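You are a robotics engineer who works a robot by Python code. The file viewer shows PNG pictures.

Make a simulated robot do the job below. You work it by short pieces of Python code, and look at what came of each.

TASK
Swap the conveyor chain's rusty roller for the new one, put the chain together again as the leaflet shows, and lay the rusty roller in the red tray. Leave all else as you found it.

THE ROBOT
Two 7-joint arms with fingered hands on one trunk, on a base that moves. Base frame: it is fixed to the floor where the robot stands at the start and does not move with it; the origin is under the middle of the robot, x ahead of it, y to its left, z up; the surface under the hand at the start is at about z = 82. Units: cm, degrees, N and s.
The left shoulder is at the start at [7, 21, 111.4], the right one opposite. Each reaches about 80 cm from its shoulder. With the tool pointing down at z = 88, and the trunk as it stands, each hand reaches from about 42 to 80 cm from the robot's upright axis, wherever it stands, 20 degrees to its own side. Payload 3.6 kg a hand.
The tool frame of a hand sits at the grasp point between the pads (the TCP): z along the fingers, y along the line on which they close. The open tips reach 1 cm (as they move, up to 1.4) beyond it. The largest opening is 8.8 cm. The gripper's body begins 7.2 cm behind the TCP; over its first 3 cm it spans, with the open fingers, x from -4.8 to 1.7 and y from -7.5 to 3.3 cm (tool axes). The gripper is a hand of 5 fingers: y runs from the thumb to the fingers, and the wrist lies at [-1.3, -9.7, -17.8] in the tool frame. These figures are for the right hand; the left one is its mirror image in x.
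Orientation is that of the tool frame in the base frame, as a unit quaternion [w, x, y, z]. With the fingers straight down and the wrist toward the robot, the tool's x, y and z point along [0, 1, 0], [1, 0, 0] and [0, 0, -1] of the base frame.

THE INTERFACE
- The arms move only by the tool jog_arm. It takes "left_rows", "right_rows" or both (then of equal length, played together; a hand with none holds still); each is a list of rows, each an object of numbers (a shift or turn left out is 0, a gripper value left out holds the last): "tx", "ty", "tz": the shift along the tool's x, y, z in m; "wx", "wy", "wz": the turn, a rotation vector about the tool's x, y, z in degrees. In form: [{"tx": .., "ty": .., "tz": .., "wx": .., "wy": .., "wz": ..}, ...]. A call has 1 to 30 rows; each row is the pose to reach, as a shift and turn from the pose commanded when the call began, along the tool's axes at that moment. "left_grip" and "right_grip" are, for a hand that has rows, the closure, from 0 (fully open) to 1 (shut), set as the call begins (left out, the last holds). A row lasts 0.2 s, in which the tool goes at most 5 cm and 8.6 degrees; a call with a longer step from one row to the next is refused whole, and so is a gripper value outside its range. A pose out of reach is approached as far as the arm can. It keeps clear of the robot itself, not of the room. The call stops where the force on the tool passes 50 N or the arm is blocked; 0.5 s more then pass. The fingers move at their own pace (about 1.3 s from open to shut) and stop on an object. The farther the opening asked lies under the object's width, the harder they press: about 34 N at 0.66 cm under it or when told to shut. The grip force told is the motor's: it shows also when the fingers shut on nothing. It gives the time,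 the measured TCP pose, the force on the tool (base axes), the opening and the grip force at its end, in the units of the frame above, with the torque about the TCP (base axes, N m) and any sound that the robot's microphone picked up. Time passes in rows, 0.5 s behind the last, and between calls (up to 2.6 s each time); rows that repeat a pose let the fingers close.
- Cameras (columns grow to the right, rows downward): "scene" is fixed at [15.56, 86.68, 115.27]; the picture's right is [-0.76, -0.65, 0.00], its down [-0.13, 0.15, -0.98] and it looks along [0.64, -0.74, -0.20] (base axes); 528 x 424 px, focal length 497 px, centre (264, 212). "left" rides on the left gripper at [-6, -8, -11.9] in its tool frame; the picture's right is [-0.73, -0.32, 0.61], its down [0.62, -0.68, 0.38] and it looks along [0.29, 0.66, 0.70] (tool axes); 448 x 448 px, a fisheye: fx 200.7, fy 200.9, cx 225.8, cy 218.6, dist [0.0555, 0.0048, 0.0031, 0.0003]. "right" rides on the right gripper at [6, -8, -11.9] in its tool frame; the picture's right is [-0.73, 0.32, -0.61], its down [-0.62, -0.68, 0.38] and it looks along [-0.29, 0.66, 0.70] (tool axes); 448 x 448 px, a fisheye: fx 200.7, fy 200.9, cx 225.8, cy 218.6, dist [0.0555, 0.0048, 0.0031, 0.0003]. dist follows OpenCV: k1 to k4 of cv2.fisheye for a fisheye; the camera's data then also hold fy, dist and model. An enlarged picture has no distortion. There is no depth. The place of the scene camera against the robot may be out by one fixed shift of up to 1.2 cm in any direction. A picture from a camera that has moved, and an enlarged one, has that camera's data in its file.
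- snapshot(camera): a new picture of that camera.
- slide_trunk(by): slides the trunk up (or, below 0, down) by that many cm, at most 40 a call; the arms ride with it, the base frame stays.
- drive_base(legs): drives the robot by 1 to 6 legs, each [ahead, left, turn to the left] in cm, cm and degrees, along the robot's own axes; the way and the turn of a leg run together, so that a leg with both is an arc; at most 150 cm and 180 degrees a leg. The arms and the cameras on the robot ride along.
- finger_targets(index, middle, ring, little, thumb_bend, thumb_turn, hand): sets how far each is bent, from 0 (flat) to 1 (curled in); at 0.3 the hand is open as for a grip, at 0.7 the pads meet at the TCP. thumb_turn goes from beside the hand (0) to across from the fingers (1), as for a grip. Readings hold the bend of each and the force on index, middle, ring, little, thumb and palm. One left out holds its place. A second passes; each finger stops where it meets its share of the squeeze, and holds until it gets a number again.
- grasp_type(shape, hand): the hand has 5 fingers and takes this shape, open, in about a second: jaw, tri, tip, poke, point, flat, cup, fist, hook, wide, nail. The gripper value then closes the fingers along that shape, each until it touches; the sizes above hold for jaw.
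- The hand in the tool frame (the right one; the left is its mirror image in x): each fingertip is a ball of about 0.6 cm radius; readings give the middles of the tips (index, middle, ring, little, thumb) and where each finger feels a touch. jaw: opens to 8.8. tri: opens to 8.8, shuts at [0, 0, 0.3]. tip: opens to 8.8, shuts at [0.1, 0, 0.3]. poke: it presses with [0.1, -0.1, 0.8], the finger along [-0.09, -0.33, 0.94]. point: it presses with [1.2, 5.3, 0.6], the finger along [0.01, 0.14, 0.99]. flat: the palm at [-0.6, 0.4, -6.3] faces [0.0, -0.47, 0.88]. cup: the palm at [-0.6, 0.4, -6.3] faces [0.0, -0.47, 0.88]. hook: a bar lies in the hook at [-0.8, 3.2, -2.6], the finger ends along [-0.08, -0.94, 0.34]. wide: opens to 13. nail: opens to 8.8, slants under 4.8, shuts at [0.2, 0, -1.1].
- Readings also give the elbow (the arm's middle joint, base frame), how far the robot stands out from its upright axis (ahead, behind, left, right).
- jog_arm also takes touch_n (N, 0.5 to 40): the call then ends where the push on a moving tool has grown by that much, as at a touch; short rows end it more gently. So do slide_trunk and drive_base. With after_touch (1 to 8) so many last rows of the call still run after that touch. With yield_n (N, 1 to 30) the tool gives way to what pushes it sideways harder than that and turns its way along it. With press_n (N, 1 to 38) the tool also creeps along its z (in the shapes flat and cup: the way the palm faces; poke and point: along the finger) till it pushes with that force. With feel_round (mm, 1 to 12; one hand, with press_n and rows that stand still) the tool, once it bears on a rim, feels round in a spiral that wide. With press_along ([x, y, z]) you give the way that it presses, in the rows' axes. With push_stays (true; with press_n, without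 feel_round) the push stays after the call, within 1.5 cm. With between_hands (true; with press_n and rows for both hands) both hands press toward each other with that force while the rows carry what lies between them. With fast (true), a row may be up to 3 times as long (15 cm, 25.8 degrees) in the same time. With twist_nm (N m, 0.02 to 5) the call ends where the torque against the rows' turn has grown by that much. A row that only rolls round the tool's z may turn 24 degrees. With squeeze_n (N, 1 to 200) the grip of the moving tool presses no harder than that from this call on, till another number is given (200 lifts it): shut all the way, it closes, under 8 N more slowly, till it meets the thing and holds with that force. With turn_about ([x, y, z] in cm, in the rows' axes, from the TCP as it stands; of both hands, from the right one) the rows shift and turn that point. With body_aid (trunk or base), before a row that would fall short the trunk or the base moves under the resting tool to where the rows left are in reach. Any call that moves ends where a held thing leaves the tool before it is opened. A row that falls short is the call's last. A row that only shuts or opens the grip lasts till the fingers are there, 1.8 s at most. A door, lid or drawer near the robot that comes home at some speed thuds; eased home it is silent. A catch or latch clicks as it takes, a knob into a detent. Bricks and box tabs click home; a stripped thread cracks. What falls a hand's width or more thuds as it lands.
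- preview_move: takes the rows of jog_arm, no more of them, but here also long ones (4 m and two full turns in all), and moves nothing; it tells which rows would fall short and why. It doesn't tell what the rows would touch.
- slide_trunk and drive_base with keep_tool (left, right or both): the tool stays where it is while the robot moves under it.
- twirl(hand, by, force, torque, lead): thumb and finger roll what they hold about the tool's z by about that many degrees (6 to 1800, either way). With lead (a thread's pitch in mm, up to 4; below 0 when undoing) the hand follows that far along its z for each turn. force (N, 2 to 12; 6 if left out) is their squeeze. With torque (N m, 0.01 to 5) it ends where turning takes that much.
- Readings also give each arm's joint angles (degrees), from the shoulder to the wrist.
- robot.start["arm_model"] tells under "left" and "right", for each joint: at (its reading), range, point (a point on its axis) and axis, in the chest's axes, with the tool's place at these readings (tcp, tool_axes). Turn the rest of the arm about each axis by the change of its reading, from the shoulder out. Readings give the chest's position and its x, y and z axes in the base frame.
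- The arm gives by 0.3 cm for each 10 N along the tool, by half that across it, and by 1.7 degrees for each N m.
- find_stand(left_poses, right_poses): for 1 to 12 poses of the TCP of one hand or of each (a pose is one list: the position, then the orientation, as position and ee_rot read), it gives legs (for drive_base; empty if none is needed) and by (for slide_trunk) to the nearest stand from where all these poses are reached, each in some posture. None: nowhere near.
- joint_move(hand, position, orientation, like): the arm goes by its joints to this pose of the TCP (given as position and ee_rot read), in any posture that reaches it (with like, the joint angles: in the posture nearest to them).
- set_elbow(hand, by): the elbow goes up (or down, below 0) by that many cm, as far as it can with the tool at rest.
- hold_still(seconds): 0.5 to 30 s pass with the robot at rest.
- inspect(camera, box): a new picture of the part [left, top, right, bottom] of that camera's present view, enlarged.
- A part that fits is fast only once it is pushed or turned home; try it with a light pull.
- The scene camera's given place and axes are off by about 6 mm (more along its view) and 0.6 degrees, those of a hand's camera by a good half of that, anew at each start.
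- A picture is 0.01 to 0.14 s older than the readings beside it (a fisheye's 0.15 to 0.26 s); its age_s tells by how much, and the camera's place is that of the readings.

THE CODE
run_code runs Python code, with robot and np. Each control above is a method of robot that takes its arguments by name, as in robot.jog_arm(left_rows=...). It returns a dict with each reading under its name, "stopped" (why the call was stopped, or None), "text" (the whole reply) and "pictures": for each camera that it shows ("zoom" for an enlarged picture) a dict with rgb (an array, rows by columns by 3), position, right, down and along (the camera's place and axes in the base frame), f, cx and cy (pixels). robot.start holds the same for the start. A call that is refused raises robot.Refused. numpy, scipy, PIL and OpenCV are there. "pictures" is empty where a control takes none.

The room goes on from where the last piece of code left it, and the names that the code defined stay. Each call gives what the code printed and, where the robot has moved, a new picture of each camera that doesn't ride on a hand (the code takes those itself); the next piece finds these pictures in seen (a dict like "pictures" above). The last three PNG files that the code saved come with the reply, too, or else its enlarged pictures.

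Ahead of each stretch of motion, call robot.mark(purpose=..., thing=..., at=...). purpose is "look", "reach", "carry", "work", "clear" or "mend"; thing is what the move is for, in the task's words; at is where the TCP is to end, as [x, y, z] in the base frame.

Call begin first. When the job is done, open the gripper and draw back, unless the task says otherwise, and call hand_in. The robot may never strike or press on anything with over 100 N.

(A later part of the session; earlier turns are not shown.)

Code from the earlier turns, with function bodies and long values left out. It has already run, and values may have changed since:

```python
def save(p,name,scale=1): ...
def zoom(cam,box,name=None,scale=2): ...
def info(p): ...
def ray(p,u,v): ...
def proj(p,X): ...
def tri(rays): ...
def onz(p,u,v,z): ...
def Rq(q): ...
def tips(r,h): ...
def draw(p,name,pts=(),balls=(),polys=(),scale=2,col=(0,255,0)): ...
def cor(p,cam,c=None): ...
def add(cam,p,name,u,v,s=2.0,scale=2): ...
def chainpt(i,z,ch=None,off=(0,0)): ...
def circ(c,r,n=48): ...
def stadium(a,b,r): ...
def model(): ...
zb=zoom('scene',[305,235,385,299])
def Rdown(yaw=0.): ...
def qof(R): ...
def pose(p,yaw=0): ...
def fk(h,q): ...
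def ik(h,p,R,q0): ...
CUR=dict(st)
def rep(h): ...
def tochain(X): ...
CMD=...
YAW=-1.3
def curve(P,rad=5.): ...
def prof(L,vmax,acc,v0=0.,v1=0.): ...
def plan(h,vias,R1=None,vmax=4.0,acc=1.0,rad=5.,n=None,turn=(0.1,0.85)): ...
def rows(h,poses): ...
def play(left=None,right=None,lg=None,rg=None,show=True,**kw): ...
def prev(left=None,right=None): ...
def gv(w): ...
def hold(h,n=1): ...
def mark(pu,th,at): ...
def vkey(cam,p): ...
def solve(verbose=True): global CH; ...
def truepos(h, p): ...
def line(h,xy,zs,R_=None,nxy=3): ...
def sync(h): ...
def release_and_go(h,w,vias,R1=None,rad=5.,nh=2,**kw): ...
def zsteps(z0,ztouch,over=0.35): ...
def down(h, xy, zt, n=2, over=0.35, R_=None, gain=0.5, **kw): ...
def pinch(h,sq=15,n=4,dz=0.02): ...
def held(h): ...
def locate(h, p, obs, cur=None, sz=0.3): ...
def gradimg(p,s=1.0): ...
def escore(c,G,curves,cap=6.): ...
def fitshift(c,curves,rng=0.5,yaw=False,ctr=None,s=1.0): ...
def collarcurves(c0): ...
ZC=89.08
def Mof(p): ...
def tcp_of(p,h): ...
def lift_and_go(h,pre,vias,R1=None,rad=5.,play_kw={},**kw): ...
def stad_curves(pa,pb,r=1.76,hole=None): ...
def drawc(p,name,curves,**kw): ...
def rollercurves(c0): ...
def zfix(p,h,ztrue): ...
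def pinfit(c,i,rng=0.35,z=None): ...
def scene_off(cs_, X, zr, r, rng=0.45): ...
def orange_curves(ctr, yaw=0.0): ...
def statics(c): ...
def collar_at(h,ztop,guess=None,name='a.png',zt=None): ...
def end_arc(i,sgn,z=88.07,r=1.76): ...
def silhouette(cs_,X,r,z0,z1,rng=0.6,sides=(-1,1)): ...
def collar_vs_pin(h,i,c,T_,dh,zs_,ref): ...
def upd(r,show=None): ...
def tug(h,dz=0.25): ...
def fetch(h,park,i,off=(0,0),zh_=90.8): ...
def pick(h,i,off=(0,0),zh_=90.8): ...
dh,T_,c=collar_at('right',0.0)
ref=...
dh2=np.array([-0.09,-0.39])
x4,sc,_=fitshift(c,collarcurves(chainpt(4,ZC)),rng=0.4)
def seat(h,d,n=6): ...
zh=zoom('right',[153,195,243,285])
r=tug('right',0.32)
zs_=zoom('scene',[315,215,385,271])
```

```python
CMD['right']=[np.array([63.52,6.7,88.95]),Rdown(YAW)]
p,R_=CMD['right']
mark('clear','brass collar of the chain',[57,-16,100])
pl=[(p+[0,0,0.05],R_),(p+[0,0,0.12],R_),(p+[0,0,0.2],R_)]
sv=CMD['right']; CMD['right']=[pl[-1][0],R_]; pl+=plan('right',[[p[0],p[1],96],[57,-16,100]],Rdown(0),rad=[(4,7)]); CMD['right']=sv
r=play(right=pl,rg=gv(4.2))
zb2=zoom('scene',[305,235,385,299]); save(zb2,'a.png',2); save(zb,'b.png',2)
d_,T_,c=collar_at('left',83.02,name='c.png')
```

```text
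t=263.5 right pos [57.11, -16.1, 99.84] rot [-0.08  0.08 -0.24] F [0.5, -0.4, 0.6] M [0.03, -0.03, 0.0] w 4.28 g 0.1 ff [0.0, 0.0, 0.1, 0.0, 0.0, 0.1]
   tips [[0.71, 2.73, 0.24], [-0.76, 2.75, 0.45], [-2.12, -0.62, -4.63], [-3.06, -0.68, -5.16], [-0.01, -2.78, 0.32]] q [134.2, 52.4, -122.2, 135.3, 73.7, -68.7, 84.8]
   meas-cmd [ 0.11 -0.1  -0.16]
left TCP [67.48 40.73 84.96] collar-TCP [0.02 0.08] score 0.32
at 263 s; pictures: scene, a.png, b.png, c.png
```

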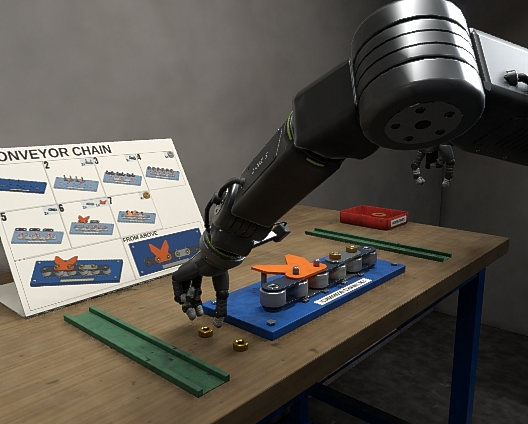

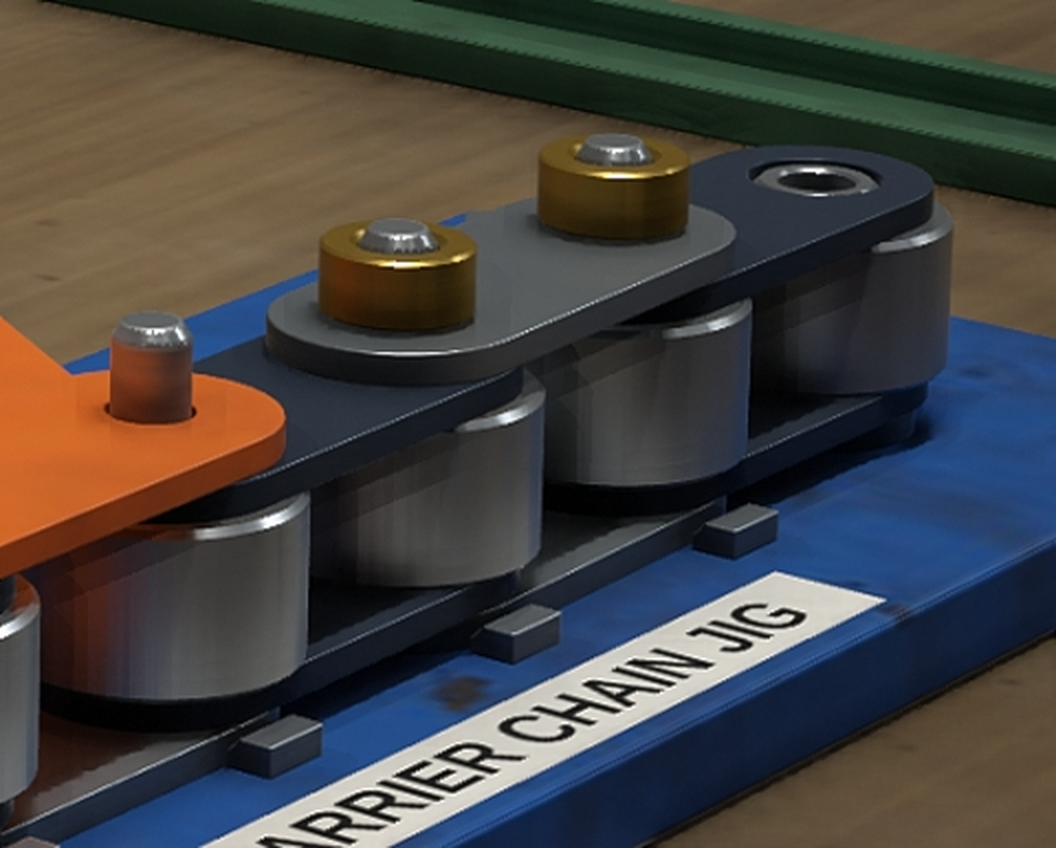

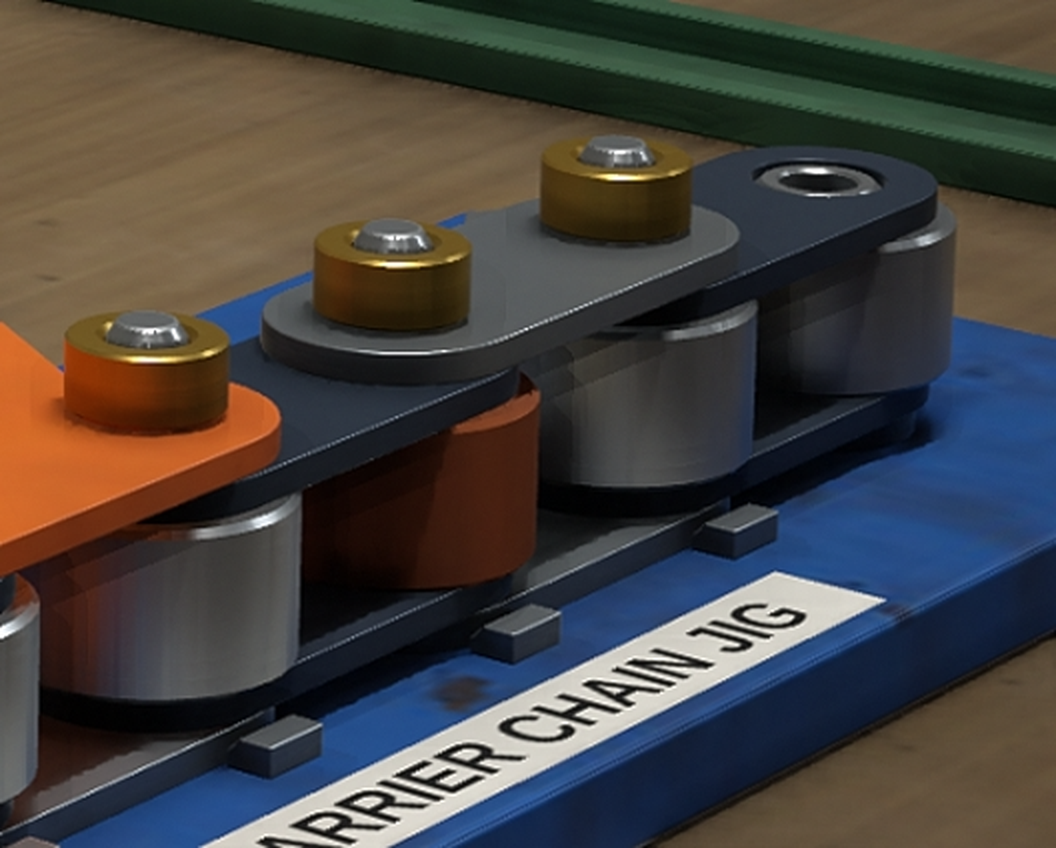

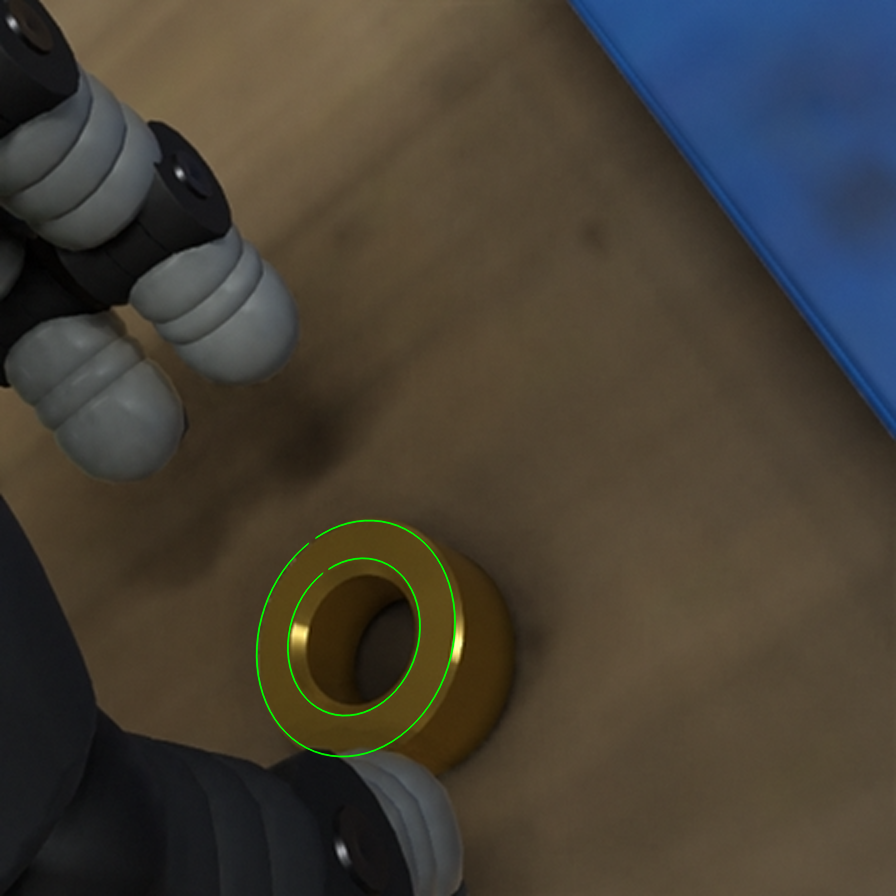

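```python
def pickL(i,off,d_):
    h='left'; g=CMD[h][0][:2]+d_+[-0.03,0.05]
    mark('reach','brass collar of the chain',[g[0],g[1],83.0])
    r=down(h,g,82.95,gain=0,over=0.45)
    if not(r['stopped'] and CUR[h+'_position'][2]<83.3): return False
    r=pinch(h,14,dz=0.1)
    ft=np.array(CUR[h+'_fingertips']); dh,T_,c=collar_at(h,-0.03,name='c.png')
    if not(held(h) and abs(ft[0,1]-ft[1,1])<0.6): return False
    CMD[h][0][:2]=(CMD[h][0][:2]+np.array(CUR[h+'_position'][:2])+T_[:2])/3
    p=CMD[h][0]; t=chainpt(i,90.8,off=off)-[*np.clip(dh,-0.3,0.3),0]
    mark('carry','brass collar of the chain',[t[0],t[1],89.05])
    r=lift_and_go(h,(0.3,1.0),[[p[0],p[1],93.5],[t[0],t[1],94.5],t],Rdown(YAW),rad=[(7,6),(5,3.4)])
    return True
ok=pickL(3,(-0.05,-0.05),d_)
if ok:
    dh,T_,c=collar_at('left',-0.03)
    zs_=zoom('scene',[280,228,350,284])
    ref=fitshift(c,[end_arc(3,-1),circ(chainpt(3,88.07),0.62,40)],rng=0.5); print(ref[0],ref[1])
    d=collar_vs_pin('left',3,c,T_,dh,zs_,ref)
```

```text
STOPPED: stopped in row 8 (left hand): the force on the tool changed by as much as was asked; the c
  resync left wanted [67.44 40.68 82.43]
t=265.6 left pos [67.54, 40.55, 83.09] rot [ 0.    0.   -1.13] F [-0.1, -0.1, -0.7] M [0.0, -0.01, -0.03] w 3.58 g 0.0 ff [0.1, 0.1, 0.0, 0.0, 0.1, 0.0]
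   tips [[-0.74, 2.42, 0.3], [0.72, 2.33, 0.29], [2.14, -0.59, -4.6], [3.02, -0.68, -5.13], [0.02, -2.42, 0.19]] q [-53.7, 117.0, 22.4, 97.4, 72.3, -22.5, 45.2]
   meas-cmd [ 0.1  -0.13  0.  ]
>> left_mean force: [0.54, 0.27, 0.27]
>> right_mean force: [0.0, -0.15, -0.16]
t=267.0 left pos [67.49, 40.49, 83.2] rot [ 0.    0.   -1.13] F [-0.4, -0.5, 0.4] M [-0.01, 0.03, -0.03] w 1.32 g 10.2 ff [1.4, 1.4, 0.0, 0.0, 2.8, 0.1]
   tips [[-0.74, 1.05, 0.4], [0.68, 1.33, 0.34], [2.14, -0.59, -4.6], [3.02, -0.68, -5.13], [0.06, -1.65, 0.29]] q [-53.4, 116.9, 22.4, 97.7, 72.1, -22.8, 45.4]
   meas-cmd [ 0.05 -0.19  0.01]
left TCP [67.55 40.54 83.19] collar-TCP [-0.13 -0.08] score 0.23
t=270.5 left pos [63.93, 17.75, 90.8] rot [ 0.    0.   -1.13] F [0.0, 0.4, -0.2] M [-0.01, 0.02, -0.03] w 1.15 g 14.4 ff [5.9, 8.3, 0.0, 0.1, 13.1, 0.0]
   tips [[-0.75, 0.94, 0.34], [0.69, 1.13, 0.27], [2.12, -0.43, -5.5], [3.13, -0.41, -5.83], [0.03, -1.36, 0.26]] q [-49.0, 139.9, 36.0, 122.9, 58.5, -46.2, 93.1]
   meas-cmd [ 0.24 -0.05  0.  ]
left TCP [63.88 17.8  90.78] collar-TCP [ 0.12 -0.04] score 0.15
[-0.21988556 -0.19782898] 0.5417343457137456
hand says [-0.61 -0.19] scene says 0.34 along [-0.82 -0.57] dz -0.11 => move [-0.41 -0.04]
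at 270 s; pictures: scene, c.png, b.png, a.png
```

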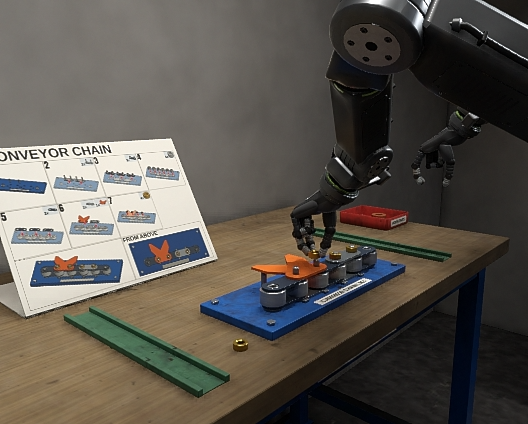

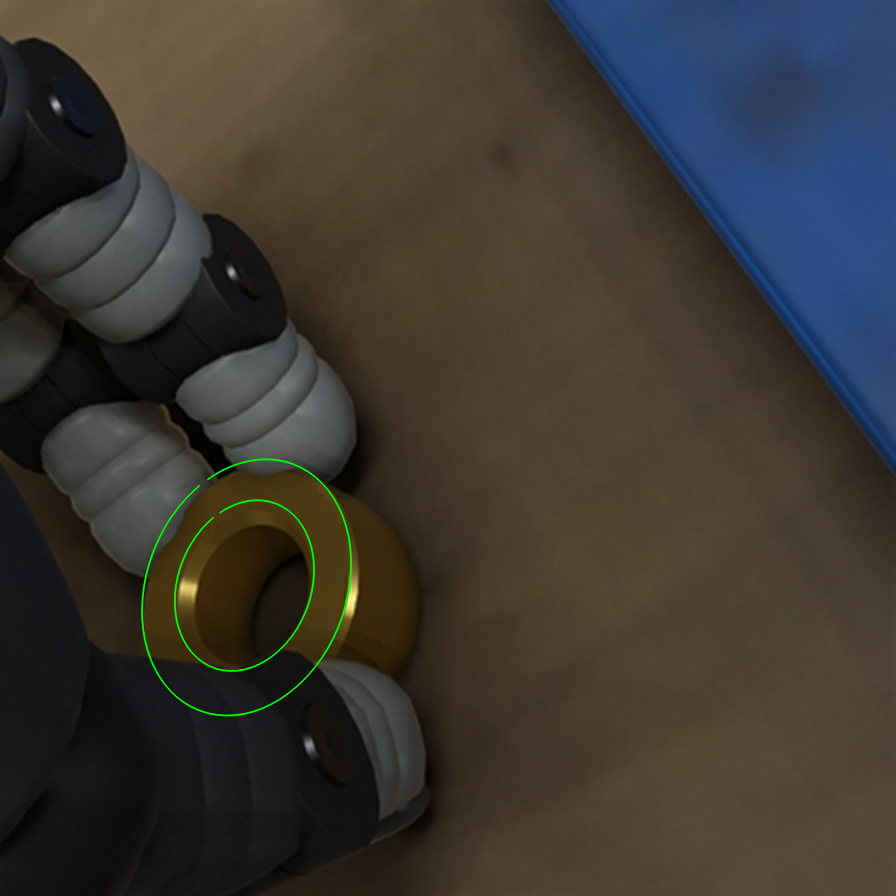

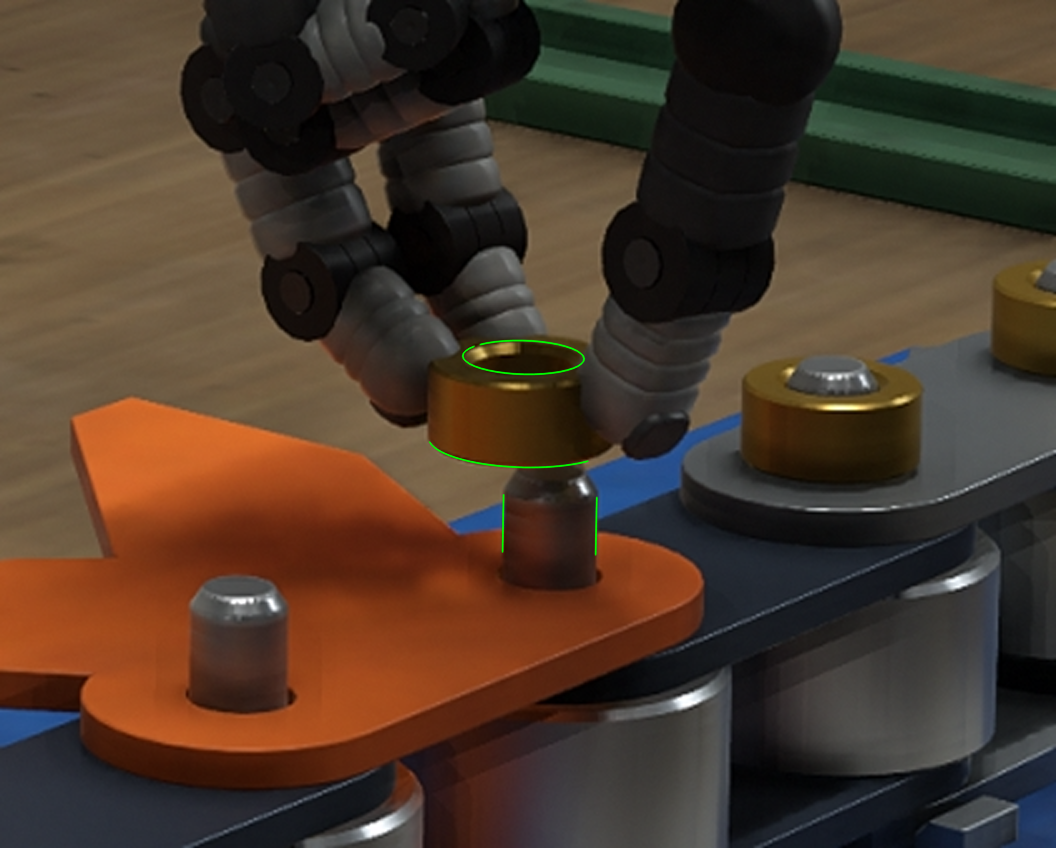

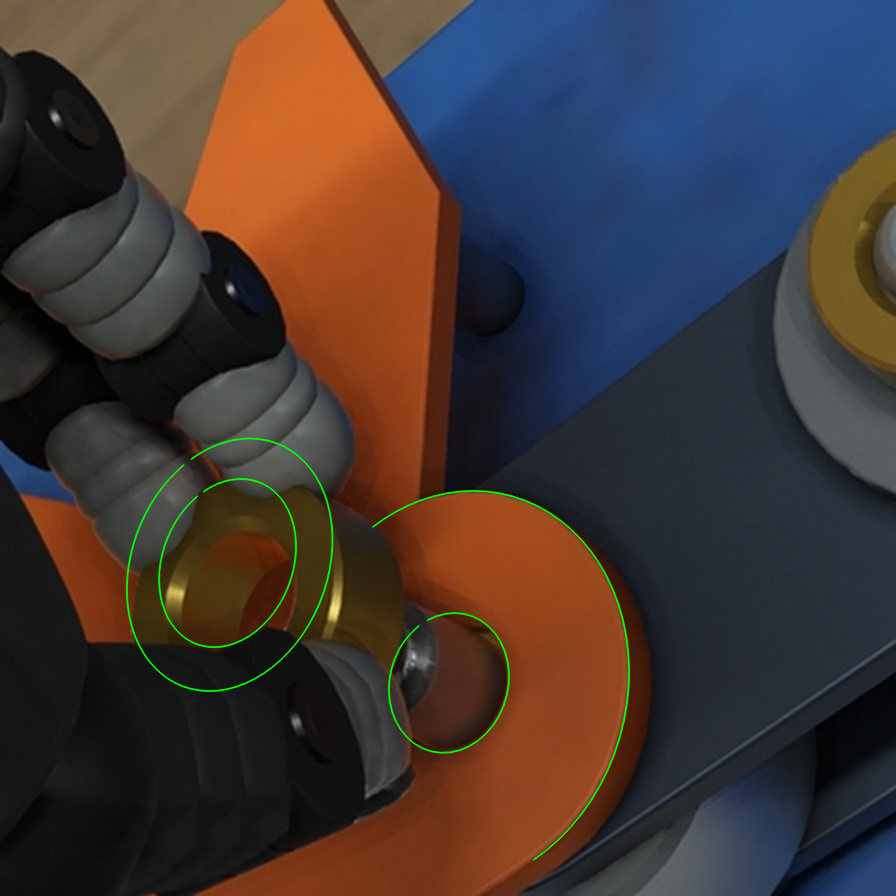

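```python
def inhand(c,T_,guess,dz=-0.05,h='left'):
    a0,a1=(-100,110) if h=='left' else (-110,100)
    def arc(r,lo,hi): 
        t=np.radians(np.linspace(lo,hi,40)); return np.array([T_[0]+guess[0],T_[1]+guess[1],T_[2]+dz])+r*np.stack([np.cos(t),np.sin(t),0*t],1)
    x,sc,cs=fitshift(c,[arc(0.70,-120,120),arc(0.55,-20,130),arc(1.05,-130,-60),arc(1.05,65,110)],rng=0.12); print('in hand',(np.array(guess)+x).round(2),round(sc,2)); return np.array(guess)+x,cs
dh2,cs=inhand(c,T_,[-0.13,0.05])
d=collar_vs_pin('left',3,c,T_,dh2,zs_,(ref[0],ref[1],ref[2]+cs))
```

```text
in hand [-0.17  0.05] 0.27
hand says [-0.32 -0.27] scene says 0.34 along [-0.82 -0.57] dz -0.11 => move [-0.26 -0.23]
at 270 s; pictures: b.png, a.png
```

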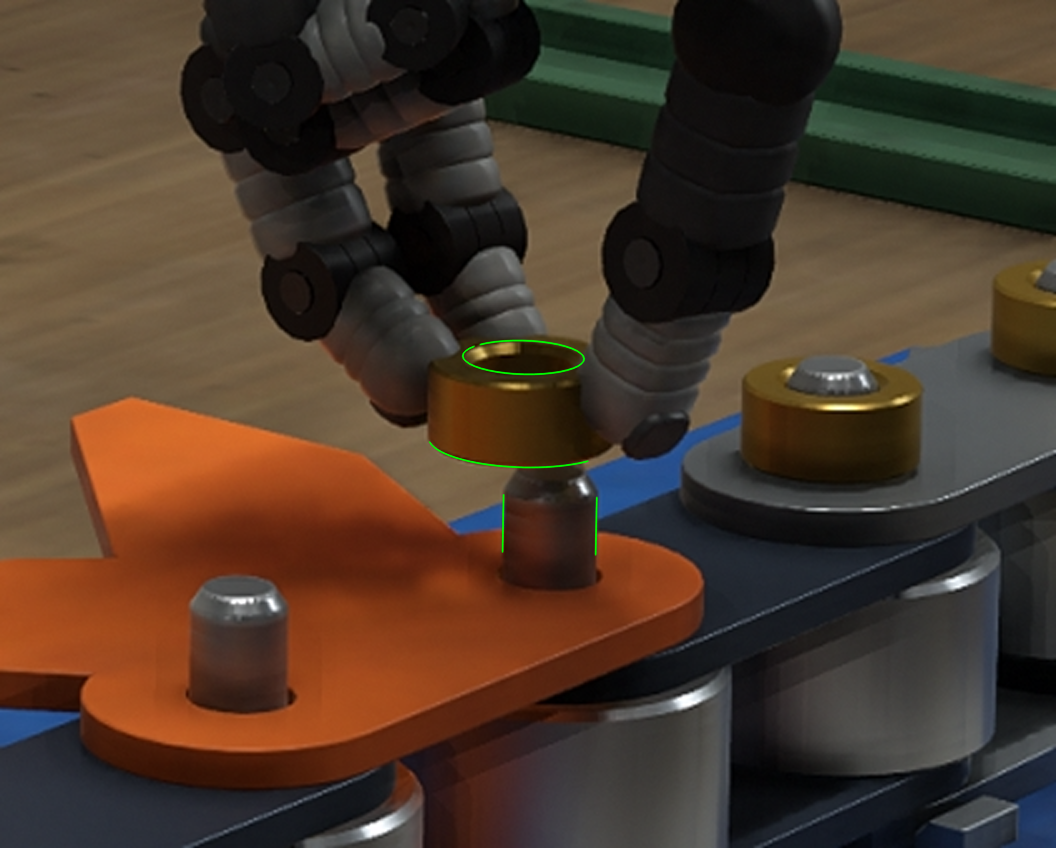

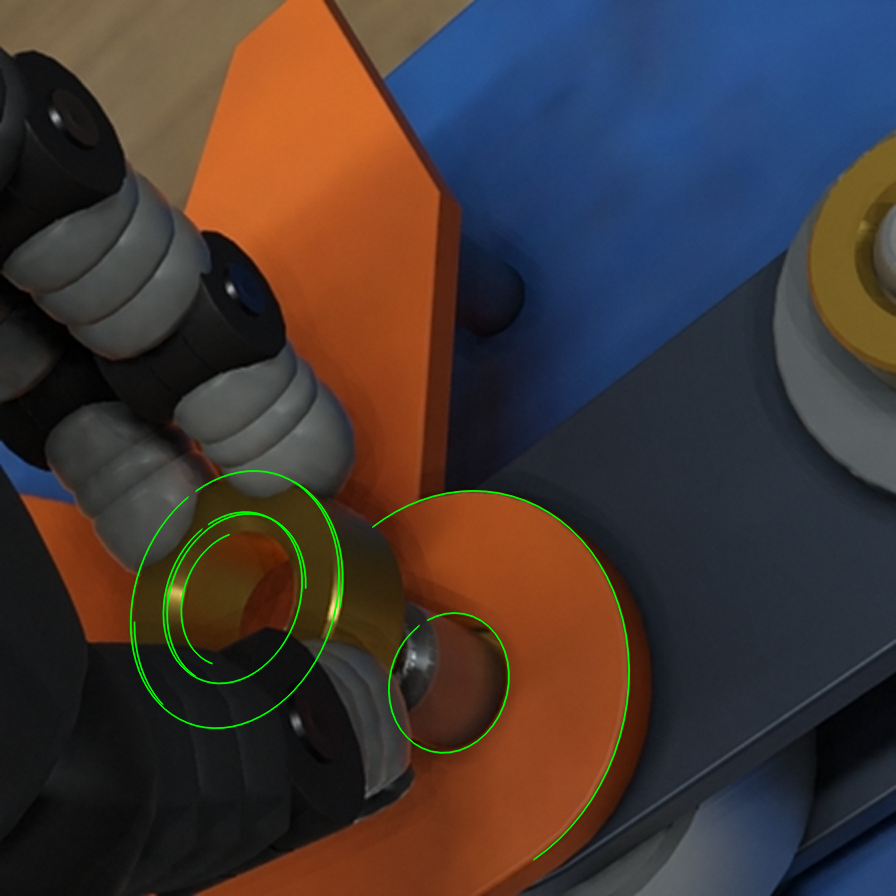

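```python
def seat(h,d,n=6):
    p,R_=CMD[h]
    zs=[p[2]-0.04,p[2]-0.12]+[z for z in [90.5,90.35,90.2,90.05,89.9,89.75,89.6,89.48,89.36,89.26,89.16,89.06,88.96,88.86,88.76,88.66,88.56] if z<p[2]-0.2]
    return play(**{h:line(h,p[:2]+d,zs,nxy=2)},touch_n=n)
r=seat('left',np.array([-0.28,-0.26]),n=5)
print([l for l in r['text'].split('\n') if 'touch' in l])
zh=zoom('left',[205,195,295,285]); save(zh,'a.png',2)
zs_=zoom('scene',[280,228,350,284]); save(zs_,'b.png',2)
```

```text
STOPPED: stopped in row 17 (left hand): the force on the tool changed by as much as was asked; the 
>> heard: snap
  resync left wanted [63.41 17.54 88.56]
t=274.3 left pos [63.59, 17.55, 89.23] rot [ 0.    0.   -1.13] F [2.1, 1.8, 1.6] M [-0.02, 0.0, -0.03] w 1.14 g 13.7 ff [5.8, 10.2, 0.0, 0.1, 12.7, 0.0]
   tips [[-0.75, 0.94, 0.34], [0.61, 1.25, 0.3], [2.12, -0.43, -5.5], [3.13, -0.41, -5.83], [-0.12, -1.38, 0.31]] q [-51.7, 140.0, 36.1, 123.3, 54.4, -46.8, 96.3]
   meas-cmd [0.18 0.01 0.  ]
['left_touch: [[-0.67, 0.57, 0.4], [0.61, 0.96, 0.29], -, -, [-0.01, -1.1, 0.31]]']
at 274 s; pictures: scene, a.png, b.png
```

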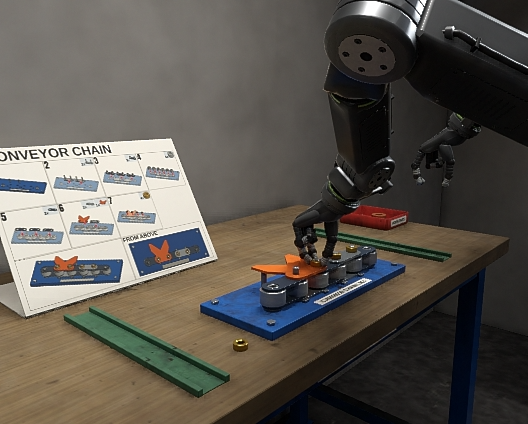

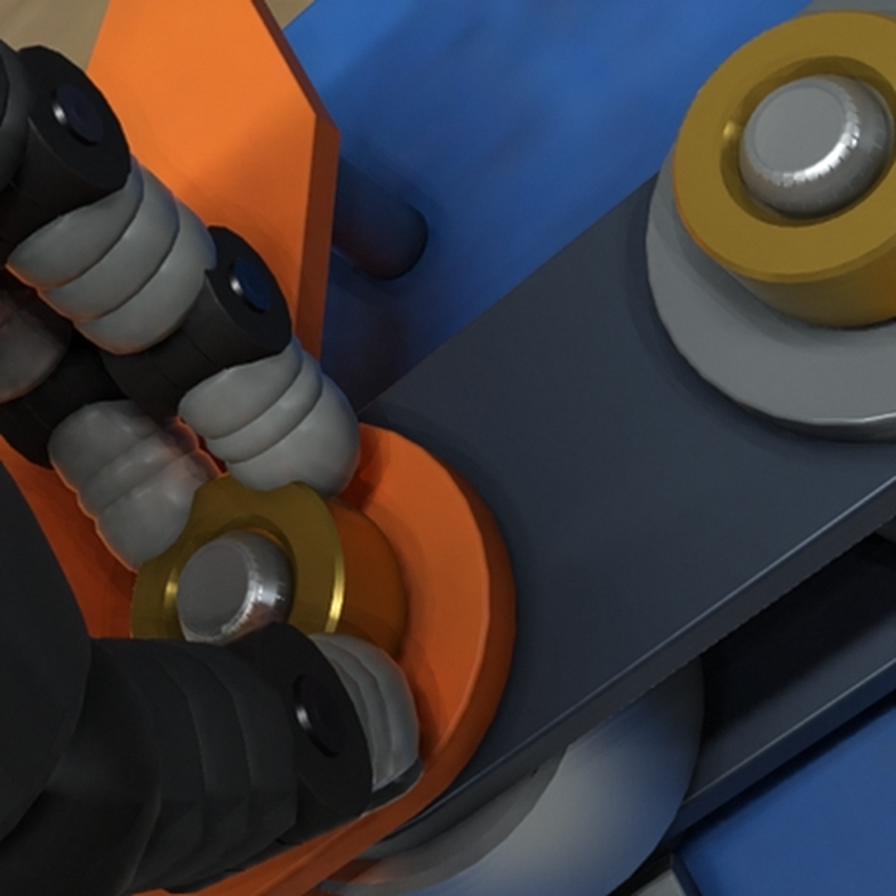

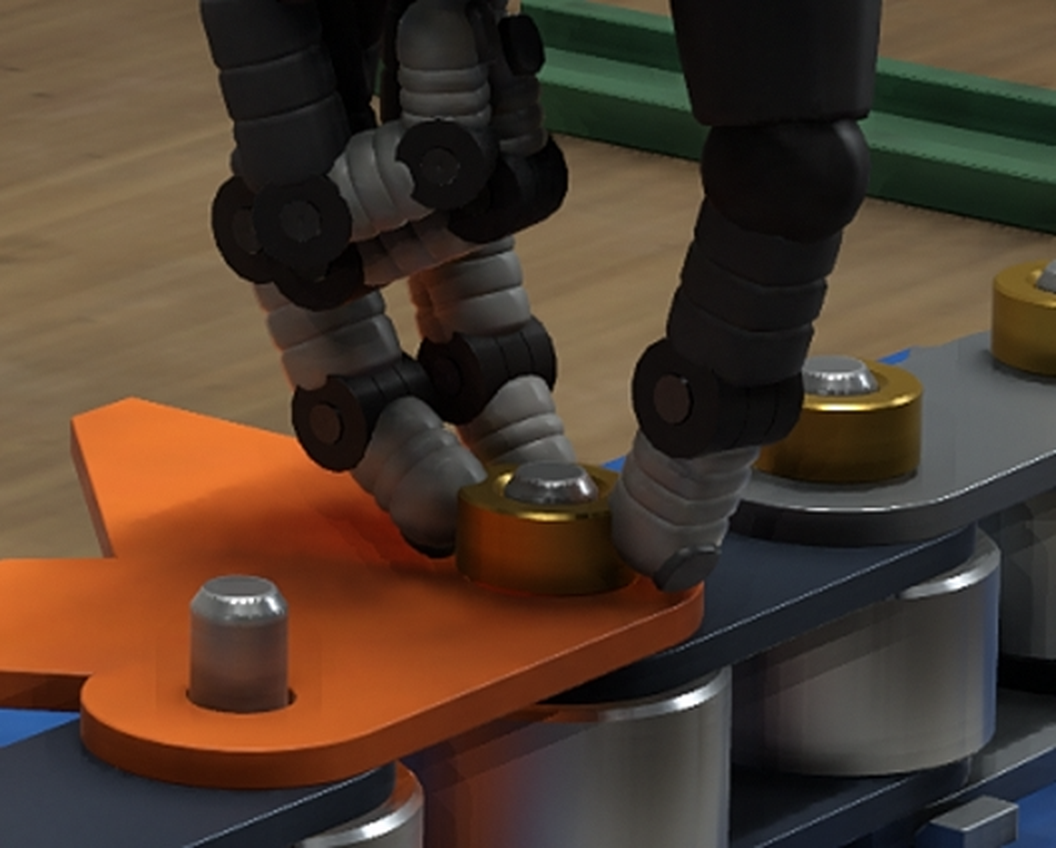

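```python
CMD['left'][0]=np.array([63.52,17.55,89.18])
p=CMD['left'][0]; t=np.array([60.45,40.6,84.8])
mark('reach','brass collar of the chain',[t[0],t[1],83.0])
r=release_and_go('left',3.5,[[p[0],p[1],94],[t[0],t[1],93],t],Rdown(YAW),rad=[(3.5,5),(6,6)])
d_,T_,c=collar_at('left',83.02,name='c.png')
if np.abs(d_).max()<0.6:
    ok=pickL(2,(-0.12,-0.1),d_+[-0.05,0.03])
    if ok:
        dh,T_,c=collar_at('left',-0.03)
        zs_=zoom('scene',[262,236,332,292])
        ref=fitshift(c,[circ(chainpt(2,88.07),0.62,40),np.linspace(chainpt(2,88.07,off=(-1.76,-0.8)),chainpt(2,88.07,off=(-1.76,-4)),20),circ(chainpt(3,ZC),1.05,60)],rng=0.5); print(ref[0],ref[1])
        dh2,cs=inhand(c,T_,[-0.08,-0.02])
        d=collar_vs_pin('left',2,c,T_,dh2,zs_,(ref[0],ref[1],ref[2]+cs))
```

```text
t=278.8 left pos [60.44, 40.63, 84.71] rot [ 0.    0.   -1.13] F [0.9, 0.1, 0.0] M [0.0, 0.02, -0.01] w 3.41 g 0.0 ff [0.0, 0.0, 0.0, 0.0, 0.0, 0.1]
   tips [[-0.71, 2.32, 0.39], [0.75, 2.45, 0.36], [2.1, -0.63, -4.59], [3.08, -0.76, -5.15], [-0.05, -2.44, 0.34]] q [-28.6, 96.3, 9.8, 113.6, 63.2, -38.6, 39.8]
   meas-cmd [-0.01  0.03 -0.09]
left TCP [60.52 40.68 84.77] collar-TCP [ 0.12 -0.43] score 0.33
STOPPED: stopped in row 7 (left hand): the force on the tool changed by as much as was asked; the c
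  resync left wanted [60.49 40.25 82.49]
t=280.7 left pos [60.46, 40.31, 83.17] rot [ 0.    0.   -1.13] F [0.2, -0.7, 0.6] M [-0.02, 0.02, 0.03] w 3.46 g 0.1 ff [0.4, 0.1, 0.0, 0.1, 0.2, 0.0]
   tips [[-0.72, 2.33, 0.39], [0.75, 2.45, 0.36], [2.1, -0.63, -4.59], [3.08, -0.76, -5.15], [-0.05, -2.44, 0.34]] q [-34.9, 99.3, 11.3, 113.1, 59.3, -34.2, 45.6]
   meas-cmd [-0.03  0.06  0.  ]
>> left_mean force: [-0.21, 0.3, 0.9]
>> right_mean force: [-0.01, 0.2, -0.02]
t=282.1 left pos [60.47, 40.31, 83.18] rot [ 0.    0.   -1.13] F [-0.4, -0.9, 0.3] M [0.0, -0.01, 0.01] w 1.42 g 14.0 ff [6.1, 6.1, 0.1, 0.0, 11.6, 0.0]
   tips [[-0.75, 1.37, 0.41], [0.71, 1.38, 0.32], [2.07, -0.68, -4.89], [3.06, -0.7, -5.36], [0.04, -1.31, 0.22]] q [-34.9, 99.4, 11.3, 113.2, 59.3, -34.3, 45.6]
   meas-cmd [-0.02  0.06 -0.09]
left TCP [60.62 40.37 83.18] collar-TCP [ 0.02 -0.05] score 0.28
t=285.5 left pos [63.49, 23.41, 90.7] rot [ 0.    0.   -1.13] F [0.4, -0.3, 0.5] M [0.04, 0.0, -0.02] w 1.42 g 13.9 ff [7.9, 8.6, 0.0, 0.0, 12.2, 0.0]
   tips [[-0.8, 1.29, 0.35], [0.75, 1.37, 0.33], [2.15, -0.4, -5.47], [3.12, -0.52, -5.88], [0.04, -1.31, 0.22]] q [-45.2, 129.2, 31.0, 123.5, 58.6, -44.1, 82.4]
   meas-cmd [-0.09 -0.1  -0.1 ]
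left TCP [63.5  23.55 90.78] collar-TCP [ 0.24 -0.03] score 0.19
[-0.09279343  0.0321122 ] 0.31526708449054913
in hand [0.01 0.03] 0.23
hand says [0.12 0.02] scene says -0.12 along [-0.8 -0.6] dz 0.01 => move [0.13 0.02]
at 286 s; pictures: scene, c.png, b.png, a.png
```

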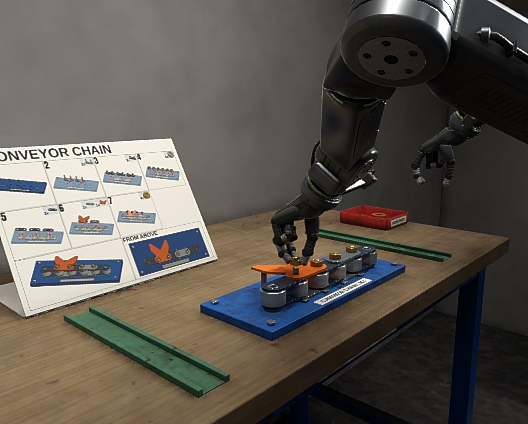

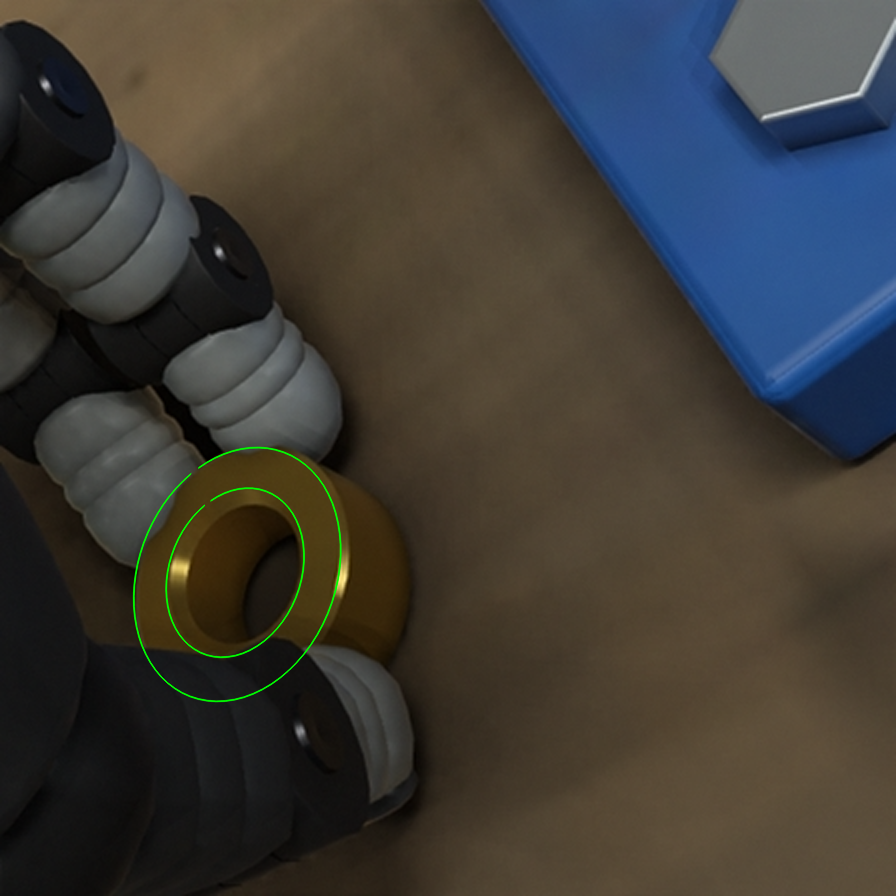

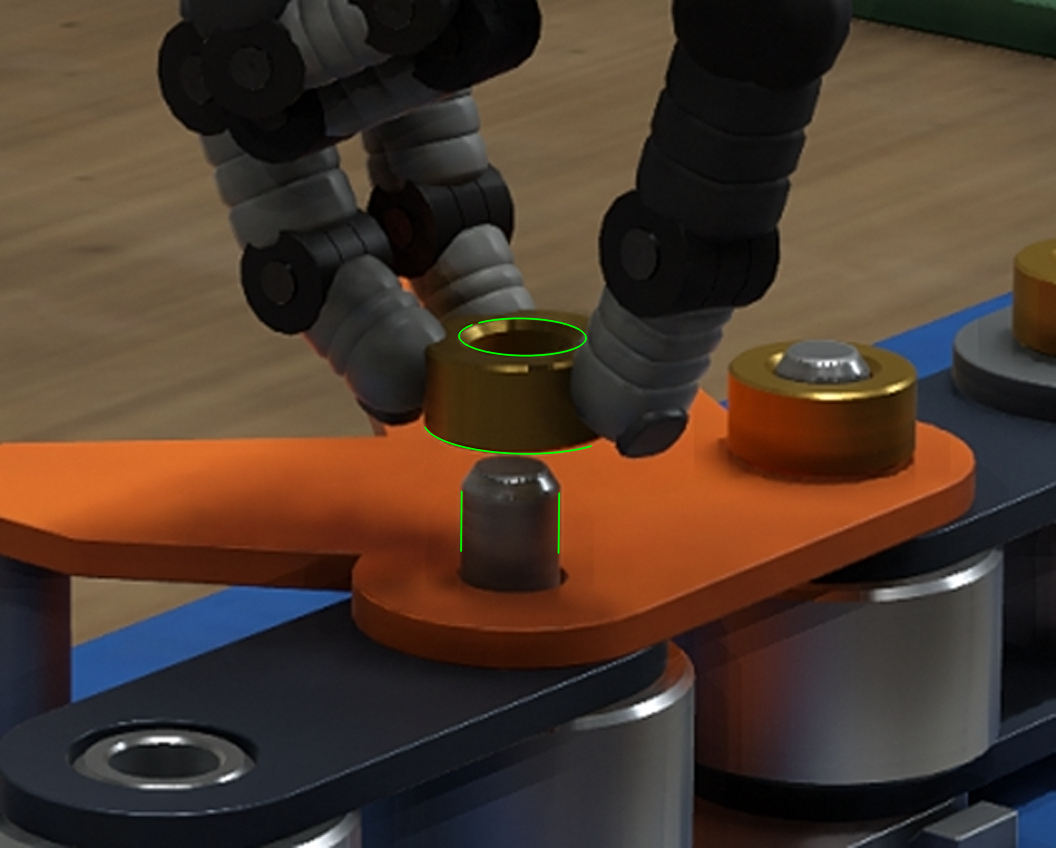

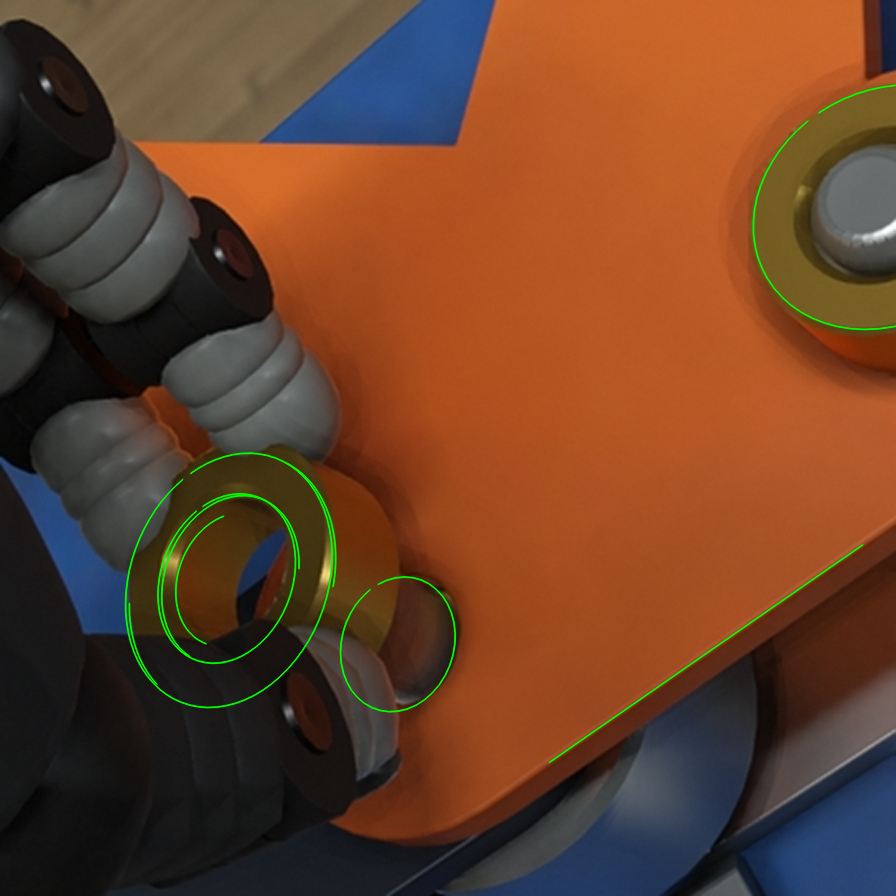

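```python
r=seat('left',np.array([0.14,0.0]),n=5)
print([l for l in r['text'].split('\n') if 'touch' in l])
zh=zoom('left',[205,195,295,285]); save(zh,'a.png',2)
zs_=zoom('scene',[262,236,332,292]); save(zs_,'b.png',2)
```

```text
STOPPED: stopped in row 18 (left hand): the force on the tool changed by as much as was asked; the 
  resync left wanted [63.72 23.51 88.56]
t=289.6 left pos [63.78, 23.48, 89.04] rot [ 0.    0.   -1.13] F [-0.1, 0.8, 0.3] M [-0.03, -0.01, 0.01] w 1.42 g 13.7 ff [7.2, 8.8, 0.0, 0.0, 12.9, 0.0]
   tips [[-0.8, 1.29, 0.35], [0.75, 1.37, 0.33], [2.15, -0.4, -5.47], [3.12, -0.52, -5.88], [0.04, -1.31, 0.22]] q [-48.5, 129.6, 31.3, 122.7, 54.7, -43.6, 85.1]
   meas-cmd [ 0.06 -0.03  0.  ]
['left_touch: [[-0.4, 1.0, 0.3], [0.65, 1.09, 0.48], -, -, [-0.02, -0.93, 0.34]]']
at 290 s; pictures: scene, a.png, b.png
```

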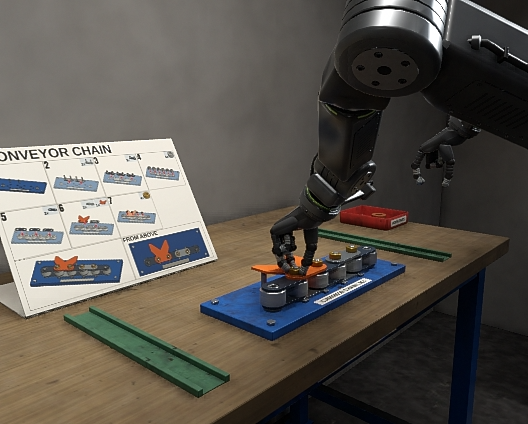

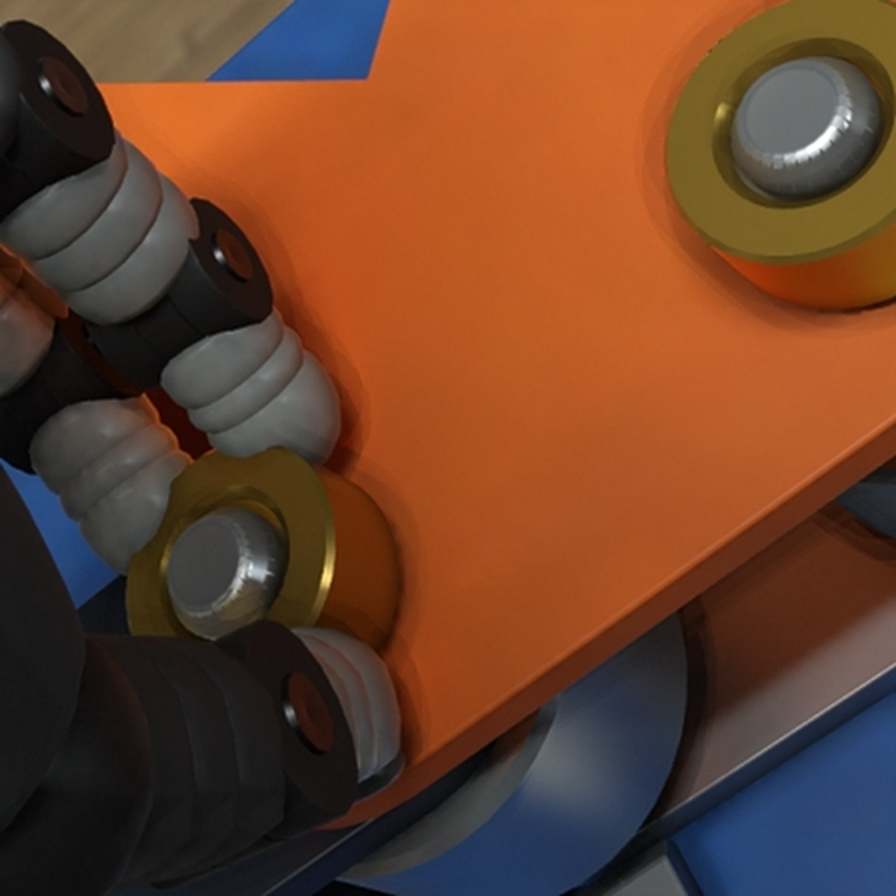

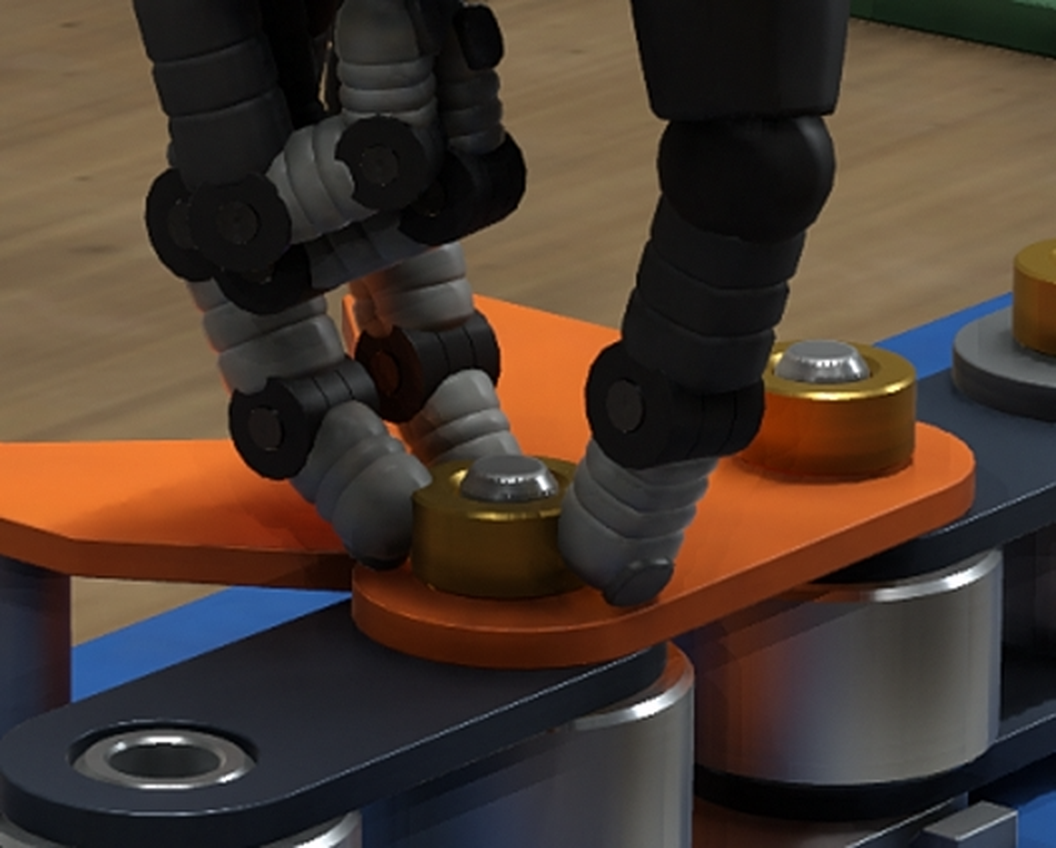

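```python
mark('work','brass collar of the chain',CMD['left'][0]-[0,0,0.1])
r=play(left=hold('left',7),press_n=11)
print([l for l in r['text'].split('\n') if 'touch' in l])
zs_=zoom('scene',[262,236,332,292]); save(zs_,'b.png',2)
```

```text
>> left_mean force: [-1.72, 1.18, 9.2]
>> right_mean force: [0.1, 0.06, -0.03]
>> heard: snap
  resync left wanted [63.72 23.51 89.04]
t=291.1 left pos [63.61, 23.44, 89.05] rot [ 0.   -0.16 -1.13] F [-3.3, 1.3, 11.9] M [-0.01, 0.03, 0.03] w 1.35 g 13.7 ff [8.7, 10.8, 0.1, 0.0, 21.3, 0.1]
   tips [[-0.67, 1.09, 0.31], [0.74, 1.12, 0.3], [2.15, -0.4, -5.47], [3.12, -0.52, -5.88], [0.16, -1.05, 0.19]] q [-49.0, 129.6, 31.4, 122.4, 54.2, -43.4, 85.4]
   meas-cmd [0. 0. 0.]
['left_touch: [[-0.7, 1.01, 0.53], [0.56, 1.05, 0.79], -, -, [-0.16, -0.96, 0.43]]']
at 291 s; pictures: scene, b.png
```

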